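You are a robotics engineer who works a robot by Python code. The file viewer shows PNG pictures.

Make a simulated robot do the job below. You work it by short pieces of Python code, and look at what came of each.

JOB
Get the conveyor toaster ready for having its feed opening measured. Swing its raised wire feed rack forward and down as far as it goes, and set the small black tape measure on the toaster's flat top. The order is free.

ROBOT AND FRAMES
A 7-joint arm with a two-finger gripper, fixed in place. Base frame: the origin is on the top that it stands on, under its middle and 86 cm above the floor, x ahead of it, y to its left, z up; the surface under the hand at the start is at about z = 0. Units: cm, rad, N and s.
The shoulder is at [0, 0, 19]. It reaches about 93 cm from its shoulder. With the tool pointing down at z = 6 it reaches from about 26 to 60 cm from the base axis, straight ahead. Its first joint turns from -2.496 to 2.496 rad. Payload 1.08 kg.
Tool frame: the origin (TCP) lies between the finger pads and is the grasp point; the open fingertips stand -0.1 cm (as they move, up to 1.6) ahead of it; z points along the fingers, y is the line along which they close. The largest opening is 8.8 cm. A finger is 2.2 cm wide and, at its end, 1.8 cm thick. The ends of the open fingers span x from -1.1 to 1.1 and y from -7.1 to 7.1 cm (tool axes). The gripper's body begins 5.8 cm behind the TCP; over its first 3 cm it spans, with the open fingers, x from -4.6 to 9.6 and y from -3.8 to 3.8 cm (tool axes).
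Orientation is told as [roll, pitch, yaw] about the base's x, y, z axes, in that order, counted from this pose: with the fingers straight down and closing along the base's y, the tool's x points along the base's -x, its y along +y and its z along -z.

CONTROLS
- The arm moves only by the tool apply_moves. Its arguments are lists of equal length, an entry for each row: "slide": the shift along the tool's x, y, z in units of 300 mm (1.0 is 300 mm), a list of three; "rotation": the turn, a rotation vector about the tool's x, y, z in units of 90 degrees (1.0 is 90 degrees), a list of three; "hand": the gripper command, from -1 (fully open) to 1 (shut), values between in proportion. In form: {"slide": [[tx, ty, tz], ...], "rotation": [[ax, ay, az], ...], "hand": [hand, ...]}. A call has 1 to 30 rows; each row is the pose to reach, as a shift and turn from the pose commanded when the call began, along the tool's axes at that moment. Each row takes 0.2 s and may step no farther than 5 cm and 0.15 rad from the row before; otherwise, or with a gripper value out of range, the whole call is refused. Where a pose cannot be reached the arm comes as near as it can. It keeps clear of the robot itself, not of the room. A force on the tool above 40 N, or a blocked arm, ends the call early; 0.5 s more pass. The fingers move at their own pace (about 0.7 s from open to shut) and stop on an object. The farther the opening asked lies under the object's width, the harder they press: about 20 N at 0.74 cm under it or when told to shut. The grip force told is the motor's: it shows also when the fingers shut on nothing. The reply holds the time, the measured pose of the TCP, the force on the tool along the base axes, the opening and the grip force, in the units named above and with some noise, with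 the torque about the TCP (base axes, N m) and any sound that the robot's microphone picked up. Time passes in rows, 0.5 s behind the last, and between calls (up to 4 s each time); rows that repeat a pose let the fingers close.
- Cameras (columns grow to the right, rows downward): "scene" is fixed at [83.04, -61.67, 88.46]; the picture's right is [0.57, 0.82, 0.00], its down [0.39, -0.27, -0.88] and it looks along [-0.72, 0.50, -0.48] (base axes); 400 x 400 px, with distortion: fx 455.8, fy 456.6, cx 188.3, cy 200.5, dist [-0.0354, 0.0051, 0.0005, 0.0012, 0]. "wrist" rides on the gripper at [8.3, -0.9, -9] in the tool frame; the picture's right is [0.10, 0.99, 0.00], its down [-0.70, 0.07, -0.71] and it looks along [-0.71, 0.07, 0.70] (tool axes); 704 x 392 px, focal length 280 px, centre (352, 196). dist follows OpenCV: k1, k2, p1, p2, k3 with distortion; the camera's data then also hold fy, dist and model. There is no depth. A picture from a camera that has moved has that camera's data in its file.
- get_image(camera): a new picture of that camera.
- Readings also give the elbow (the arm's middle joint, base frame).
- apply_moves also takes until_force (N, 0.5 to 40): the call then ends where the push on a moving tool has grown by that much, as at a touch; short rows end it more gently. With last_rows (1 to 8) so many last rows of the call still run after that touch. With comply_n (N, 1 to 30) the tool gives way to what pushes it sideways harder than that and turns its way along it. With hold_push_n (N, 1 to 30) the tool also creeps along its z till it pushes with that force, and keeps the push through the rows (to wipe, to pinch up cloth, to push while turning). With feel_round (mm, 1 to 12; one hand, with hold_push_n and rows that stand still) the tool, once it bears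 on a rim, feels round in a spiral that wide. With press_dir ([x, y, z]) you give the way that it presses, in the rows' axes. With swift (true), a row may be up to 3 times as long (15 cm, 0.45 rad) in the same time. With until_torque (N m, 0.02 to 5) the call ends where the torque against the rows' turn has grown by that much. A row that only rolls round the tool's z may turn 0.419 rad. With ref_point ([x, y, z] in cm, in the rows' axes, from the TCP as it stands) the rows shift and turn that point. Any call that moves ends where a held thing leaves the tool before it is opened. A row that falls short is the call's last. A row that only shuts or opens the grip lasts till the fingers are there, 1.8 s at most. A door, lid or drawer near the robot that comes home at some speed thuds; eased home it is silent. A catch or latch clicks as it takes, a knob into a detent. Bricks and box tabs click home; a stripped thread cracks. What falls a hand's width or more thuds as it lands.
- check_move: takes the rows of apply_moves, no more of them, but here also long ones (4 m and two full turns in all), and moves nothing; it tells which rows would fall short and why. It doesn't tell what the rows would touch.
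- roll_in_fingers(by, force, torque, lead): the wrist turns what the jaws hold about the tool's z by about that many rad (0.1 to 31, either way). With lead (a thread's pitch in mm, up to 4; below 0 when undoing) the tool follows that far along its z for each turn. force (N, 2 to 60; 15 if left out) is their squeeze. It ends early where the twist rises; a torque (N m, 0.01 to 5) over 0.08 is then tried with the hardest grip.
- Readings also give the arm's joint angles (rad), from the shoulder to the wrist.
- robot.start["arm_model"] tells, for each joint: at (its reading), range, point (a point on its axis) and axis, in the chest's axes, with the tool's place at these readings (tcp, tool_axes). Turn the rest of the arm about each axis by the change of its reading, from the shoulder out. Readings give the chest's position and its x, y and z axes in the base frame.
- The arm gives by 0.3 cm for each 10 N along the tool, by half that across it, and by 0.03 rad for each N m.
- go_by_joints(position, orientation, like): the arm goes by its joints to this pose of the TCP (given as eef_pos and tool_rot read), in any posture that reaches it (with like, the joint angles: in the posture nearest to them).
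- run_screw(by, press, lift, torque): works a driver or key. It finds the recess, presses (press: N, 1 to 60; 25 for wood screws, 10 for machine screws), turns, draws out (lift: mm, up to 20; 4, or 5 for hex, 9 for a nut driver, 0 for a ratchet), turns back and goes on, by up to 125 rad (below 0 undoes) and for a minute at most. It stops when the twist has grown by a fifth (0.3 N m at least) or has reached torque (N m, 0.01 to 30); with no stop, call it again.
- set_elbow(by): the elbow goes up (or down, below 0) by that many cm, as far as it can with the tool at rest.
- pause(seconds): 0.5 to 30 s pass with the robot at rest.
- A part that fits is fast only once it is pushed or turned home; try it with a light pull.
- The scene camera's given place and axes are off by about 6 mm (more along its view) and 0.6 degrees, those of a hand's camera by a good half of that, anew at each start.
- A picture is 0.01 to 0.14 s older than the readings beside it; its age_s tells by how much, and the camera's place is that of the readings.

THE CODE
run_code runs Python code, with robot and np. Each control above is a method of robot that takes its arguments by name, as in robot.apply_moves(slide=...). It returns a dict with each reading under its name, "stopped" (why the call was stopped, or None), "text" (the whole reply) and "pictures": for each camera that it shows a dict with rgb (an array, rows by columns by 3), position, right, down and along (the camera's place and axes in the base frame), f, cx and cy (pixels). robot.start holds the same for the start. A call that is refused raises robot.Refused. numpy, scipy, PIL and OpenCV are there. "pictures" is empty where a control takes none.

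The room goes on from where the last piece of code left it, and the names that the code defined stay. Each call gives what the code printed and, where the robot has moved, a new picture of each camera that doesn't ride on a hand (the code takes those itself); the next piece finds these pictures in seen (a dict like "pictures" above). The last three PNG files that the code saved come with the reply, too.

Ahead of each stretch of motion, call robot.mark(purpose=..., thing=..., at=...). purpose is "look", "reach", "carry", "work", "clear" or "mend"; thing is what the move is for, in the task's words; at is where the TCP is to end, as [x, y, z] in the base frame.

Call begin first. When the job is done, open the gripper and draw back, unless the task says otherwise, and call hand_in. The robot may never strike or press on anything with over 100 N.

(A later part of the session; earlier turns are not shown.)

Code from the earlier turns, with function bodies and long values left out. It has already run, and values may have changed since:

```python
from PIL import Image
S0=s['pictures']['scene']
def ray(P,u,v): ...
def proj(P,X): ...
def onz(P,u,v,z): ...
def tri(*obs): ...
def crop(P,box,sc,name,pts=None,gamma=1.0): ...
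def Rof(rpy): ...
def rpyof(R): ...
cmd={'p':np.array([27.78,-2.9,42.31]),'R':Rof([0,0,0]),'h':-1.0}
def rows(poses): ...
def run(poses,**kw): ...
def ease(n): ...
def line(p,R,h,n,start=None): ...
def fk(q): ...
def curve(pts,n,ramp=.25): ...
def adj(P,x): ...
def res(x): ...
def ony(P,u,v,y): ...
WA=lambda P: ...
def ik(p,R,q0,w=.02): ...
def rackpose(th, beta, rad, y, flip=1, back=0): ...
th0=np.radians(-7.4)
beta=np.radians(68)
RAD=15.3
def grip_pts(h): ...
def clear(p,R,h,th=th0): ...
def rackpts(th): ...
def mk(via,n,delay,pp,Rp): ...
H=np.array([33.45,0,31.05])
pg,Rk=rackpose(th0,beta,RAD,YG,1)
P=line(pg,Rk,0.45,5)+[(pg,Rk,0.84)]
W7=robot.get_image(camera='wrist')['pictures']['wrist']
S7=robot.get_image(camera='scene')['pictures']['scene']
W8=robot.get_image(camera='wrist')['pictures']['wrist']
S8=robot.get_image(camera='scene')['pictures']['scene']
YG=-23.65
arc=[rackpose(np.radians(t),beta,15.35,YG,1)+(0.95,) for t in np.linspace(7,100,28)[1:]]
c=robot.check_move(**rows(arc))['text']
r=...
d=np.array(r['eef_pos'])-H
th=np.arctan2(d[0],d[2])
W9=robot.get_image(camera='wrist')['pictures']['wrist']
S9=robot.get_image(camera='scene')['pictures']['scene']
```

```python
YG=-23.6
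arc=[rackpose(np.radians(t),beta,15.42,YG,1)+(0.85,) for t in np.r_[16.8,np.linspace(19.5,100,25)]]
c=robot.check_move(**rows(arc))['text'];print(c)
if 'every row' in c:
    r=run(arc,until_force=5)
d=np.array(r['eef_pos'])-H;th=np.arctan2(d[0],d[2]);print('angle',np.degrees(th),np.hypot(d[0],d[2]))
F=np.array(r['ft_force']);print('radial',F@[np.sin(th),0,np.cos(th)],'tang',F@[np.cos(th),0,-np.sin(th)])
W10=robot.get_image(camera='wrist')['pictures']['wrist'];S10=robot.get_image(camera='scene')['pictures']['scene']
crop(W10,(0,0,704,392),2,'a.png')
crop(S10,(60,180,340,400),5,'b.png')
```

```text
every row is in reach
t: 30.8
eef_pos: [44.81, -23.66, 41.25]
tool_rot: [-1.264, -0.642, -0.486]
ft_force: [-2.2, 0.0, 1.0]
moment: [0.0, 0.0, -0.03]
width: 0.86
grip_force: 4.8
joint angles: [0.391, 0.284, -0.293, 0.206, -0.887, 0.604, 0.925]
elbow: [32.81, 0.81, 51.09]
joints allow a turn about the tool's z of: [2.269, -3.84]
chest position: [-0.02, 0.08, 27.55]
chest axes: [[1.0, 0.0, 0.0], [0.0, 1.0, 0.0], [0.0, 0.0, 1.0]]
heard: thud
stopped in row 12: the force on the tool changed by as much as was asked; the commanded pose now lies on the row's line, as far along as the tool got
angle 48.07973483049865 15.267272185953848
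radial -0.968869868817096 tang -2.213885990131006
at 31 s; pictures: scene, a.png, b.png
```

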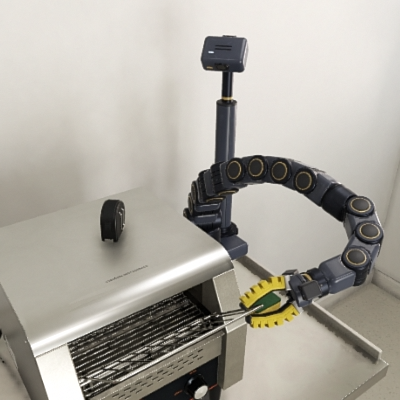

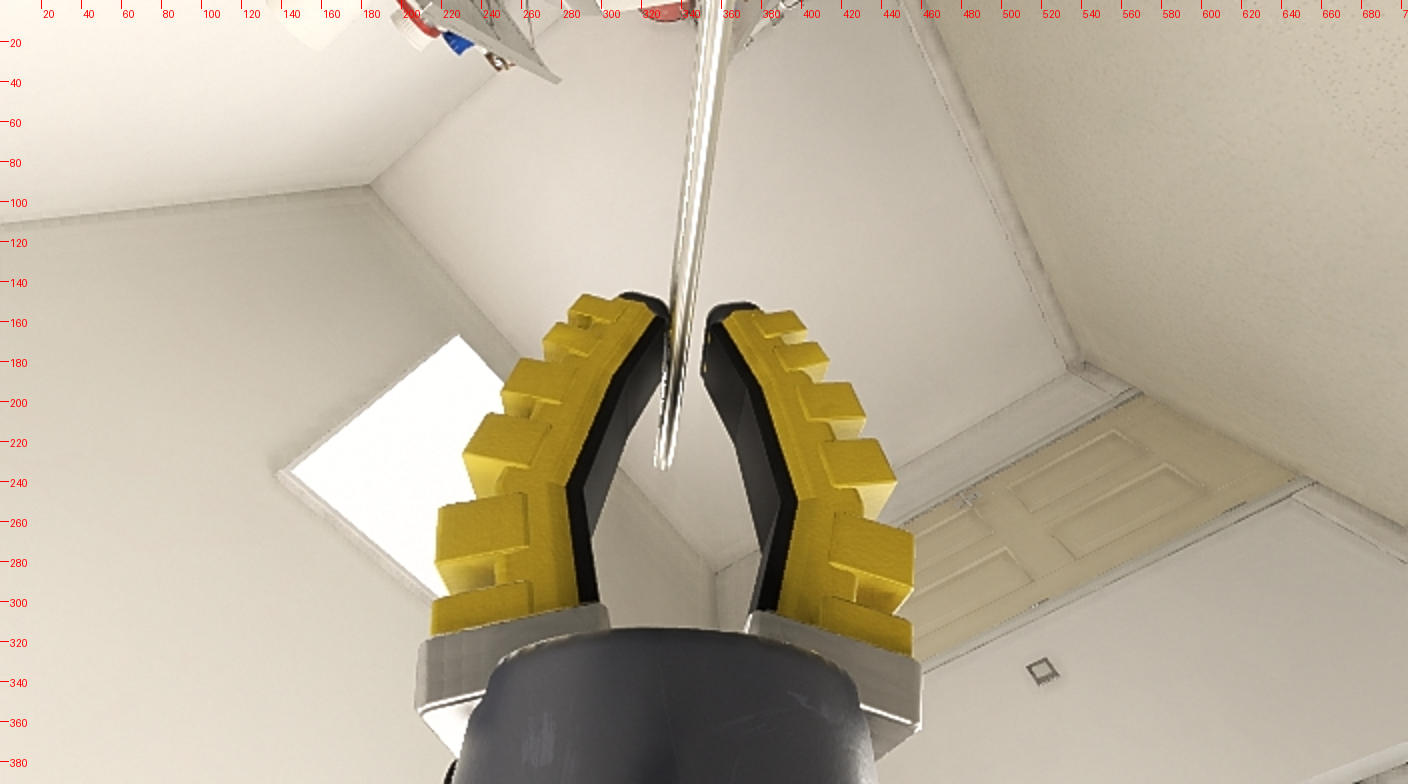

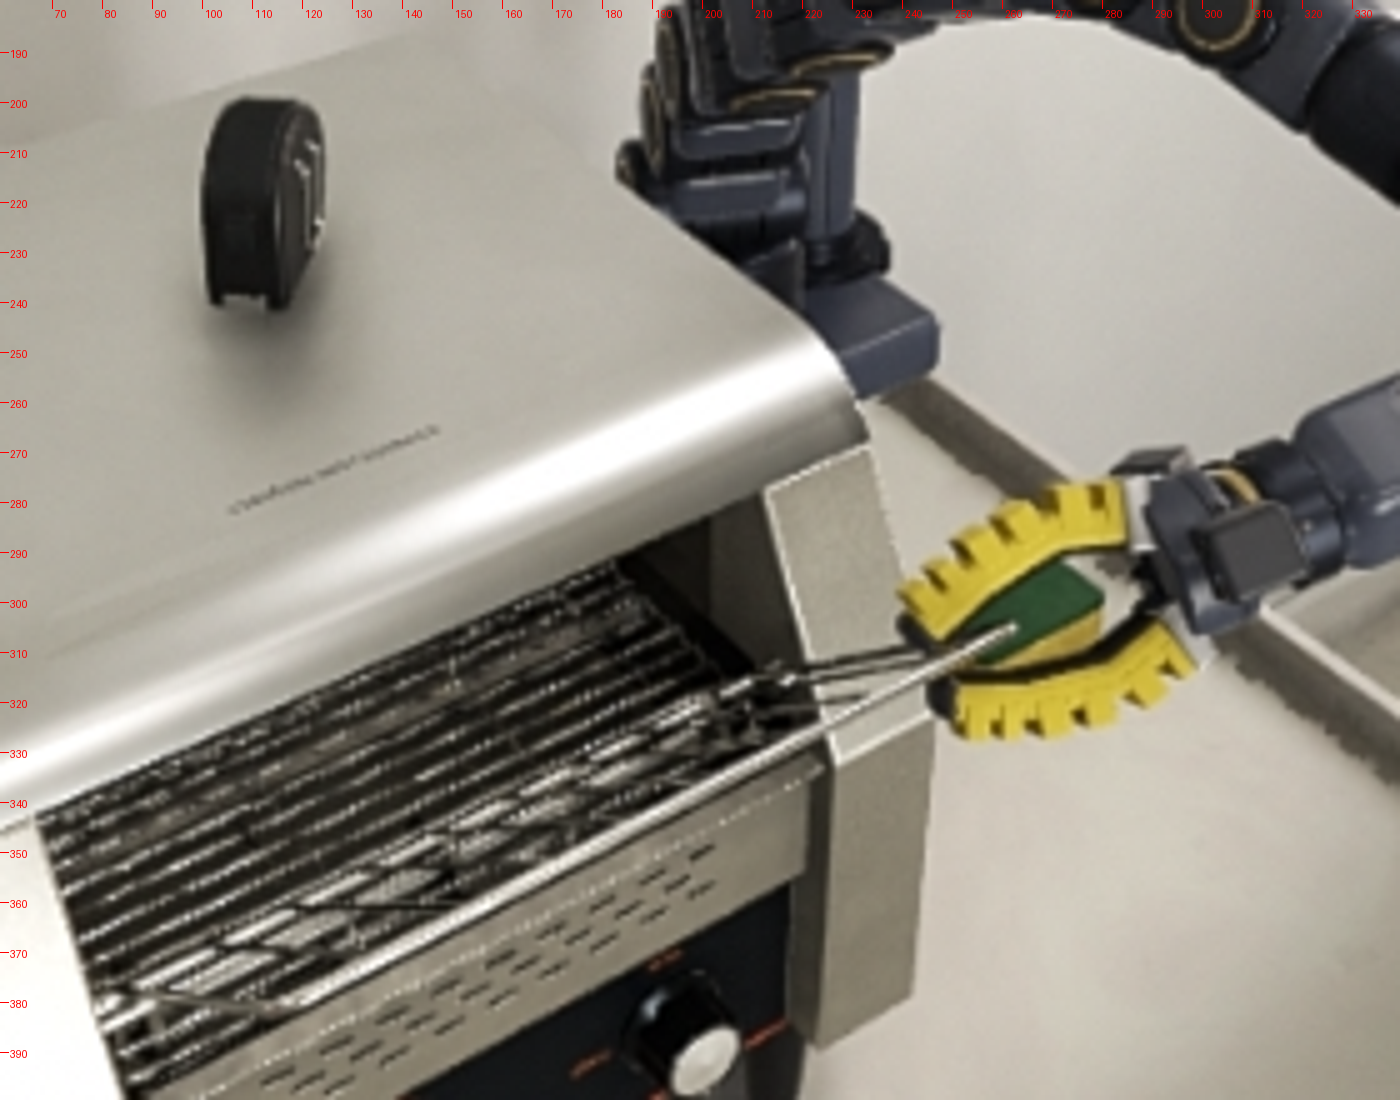

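```python
p0=cmd['p'].copy();Rc=cmd['R'];pe=p0+np.array([0.8,14,0.8])
P=[(p0,Rc,0.4)]+line(pe,Rc,-1,7,start=(p0,Rc,0.4))
c=robot.check_move(**rows(P))['text'];print(c,np.array([clear(*a,th=th) for a in P]))
if 'every row' in c:
    robot.mark(purpose='clear',thing='wire feed rack',at=pe.round(1).tolist())
    r=run(P)
W11=robot.get_image(camera='wrist')['pictures']['wrist'];S11=robot.get_image(camera='scene')['pictures']['scene']
crop(W11,(0,0,704,392),2,'a.png')
crop(S11,(60,180,340,400),5,'b.png')
Image.fromarray(np.hstack([S0['rgb'],S11['rgb']])).resize((1600,800),Image.LANCZOS).save('c.png')
```

```text
every row is in reach [[ 6.   24.99  1.47]
 [ 6.57 25.09  1.6 ]
 [ 8.27 25.49  2.19]
 [10.3  26.36  4.31]
 [10.67 27.72  7.58]
 [11.84 29.29 10.73]
 [13.11 30.54 12.97]
 [13.63 31.02 13.77]]
t: 36.2
eef_pos: [45.42, -9.69, 41.95]
tool_rot: [-1.272, -0.631, -0.475]
ft_force: [0.8, 0.8, -0.8]
moment: [-0.03, 0.01, -0.01]
width: 8.76
grip_force: 0.0
joint angles: [-0.972, 0.429, 0.438, -0.014, -1.628, 0.656, 0.499]
elbow: [33.46, 13.94, 43.72]
joints allow a turn about the tool's z of: [2.793, -3.665]
chest position: [-0.02, 0.08, 27.55]
chest axes: [[1.0, 0.0001, 0.0], [-0.0001, 1.0, 0.0], [0.0, 0.0, 1.0]]
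at 36 s; pictures: scene, a.png, b.png, c.png
```

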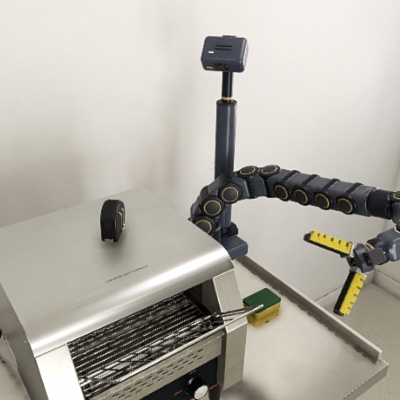

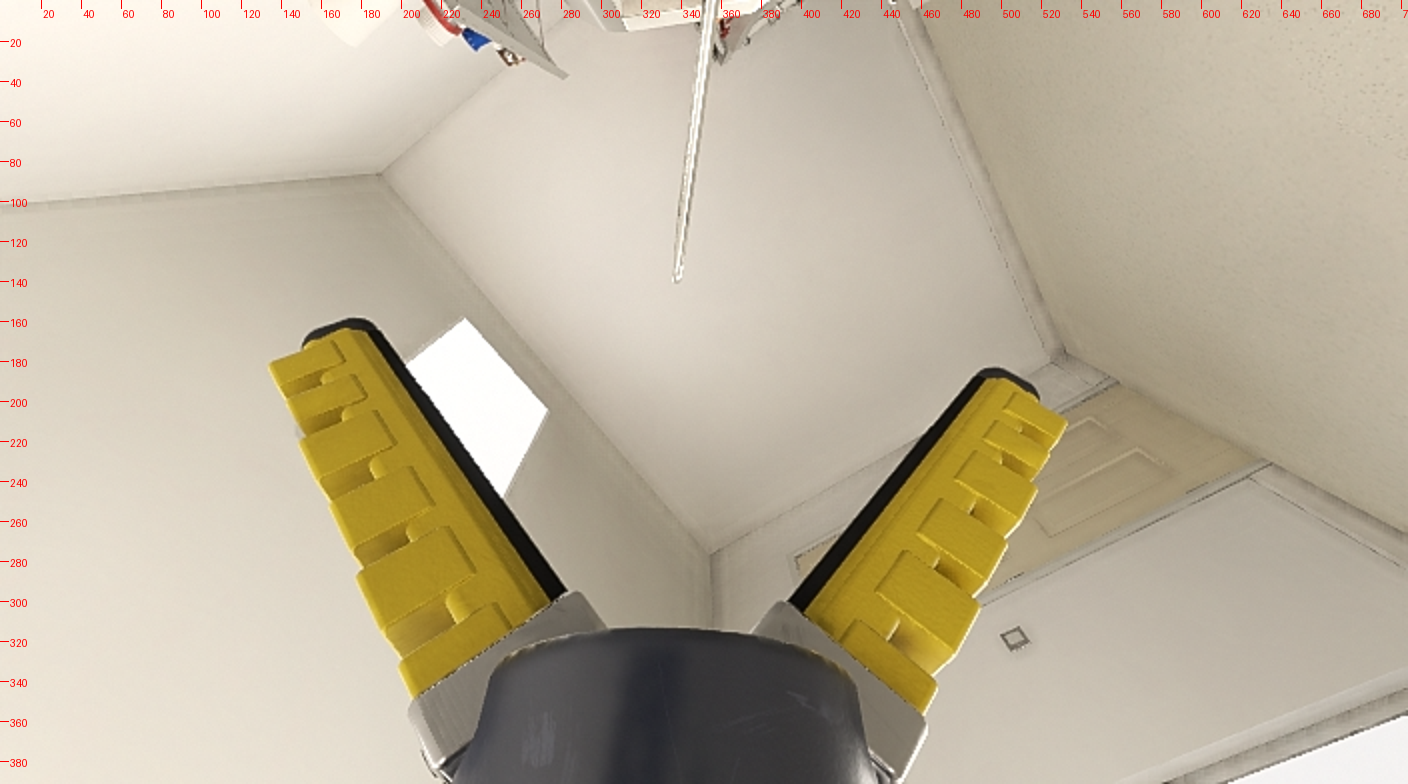

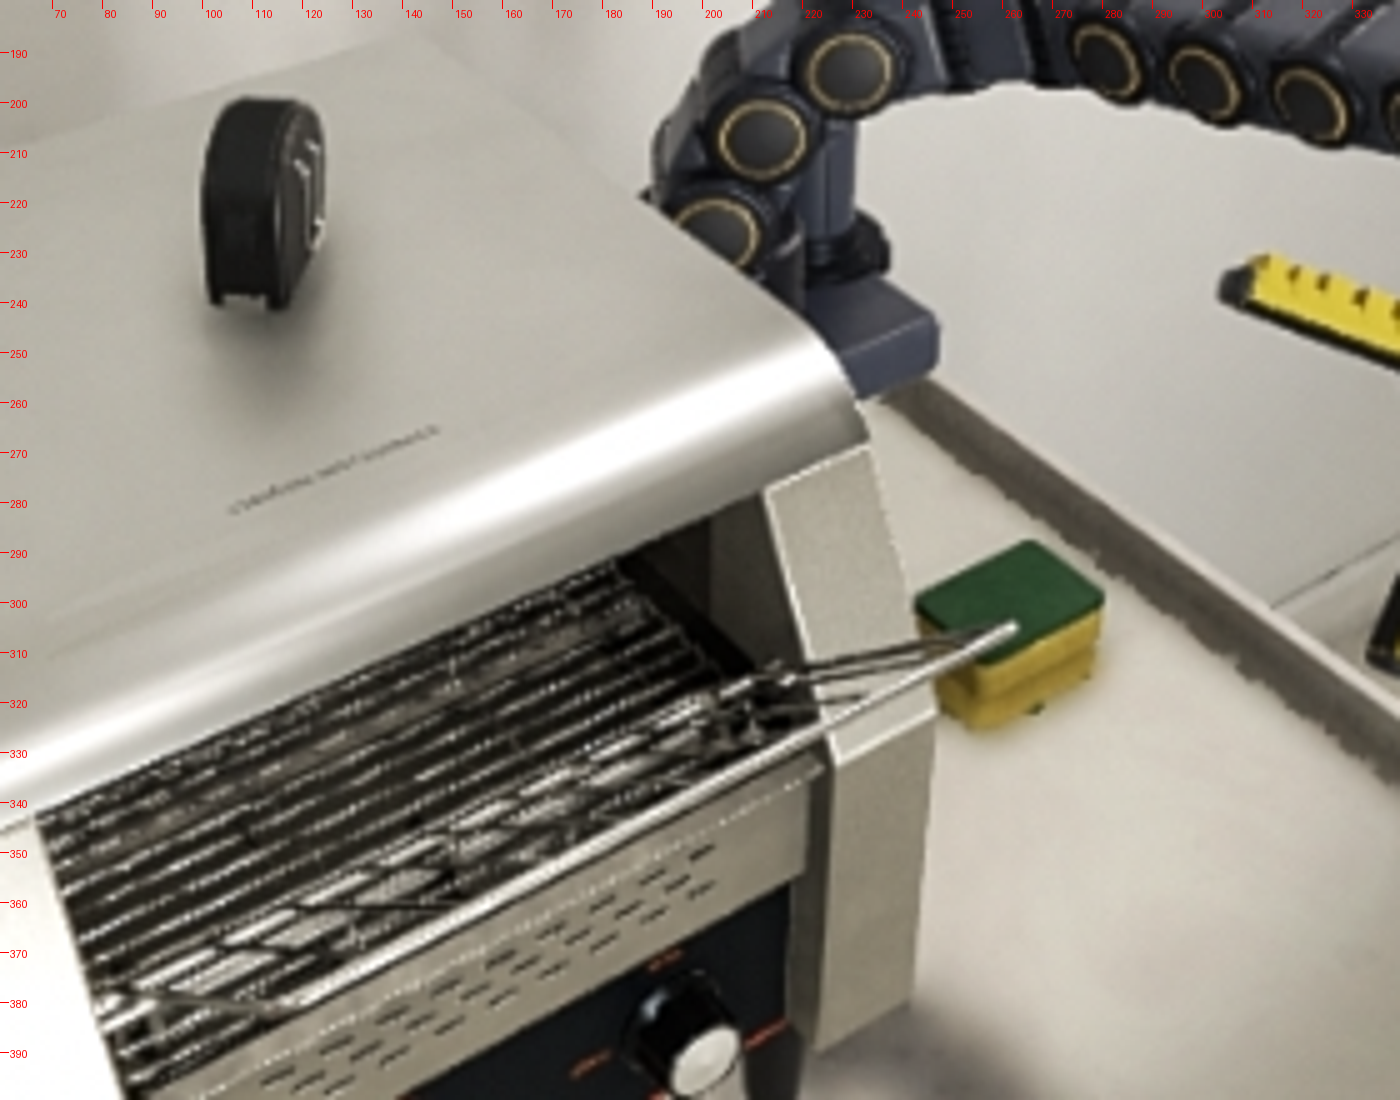

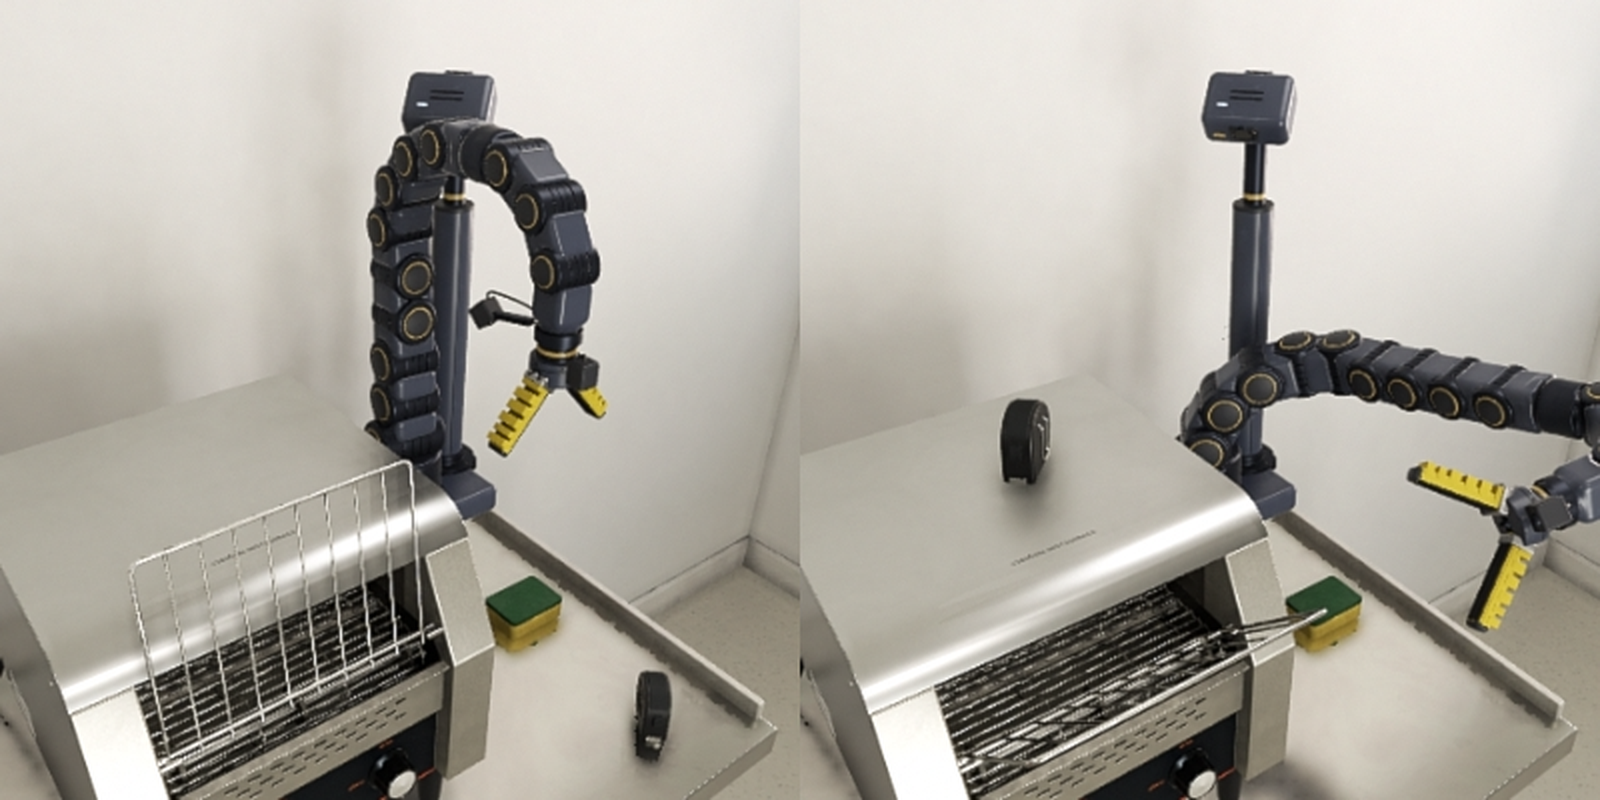

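Request:
hand_in()

```text
Handed in.
```

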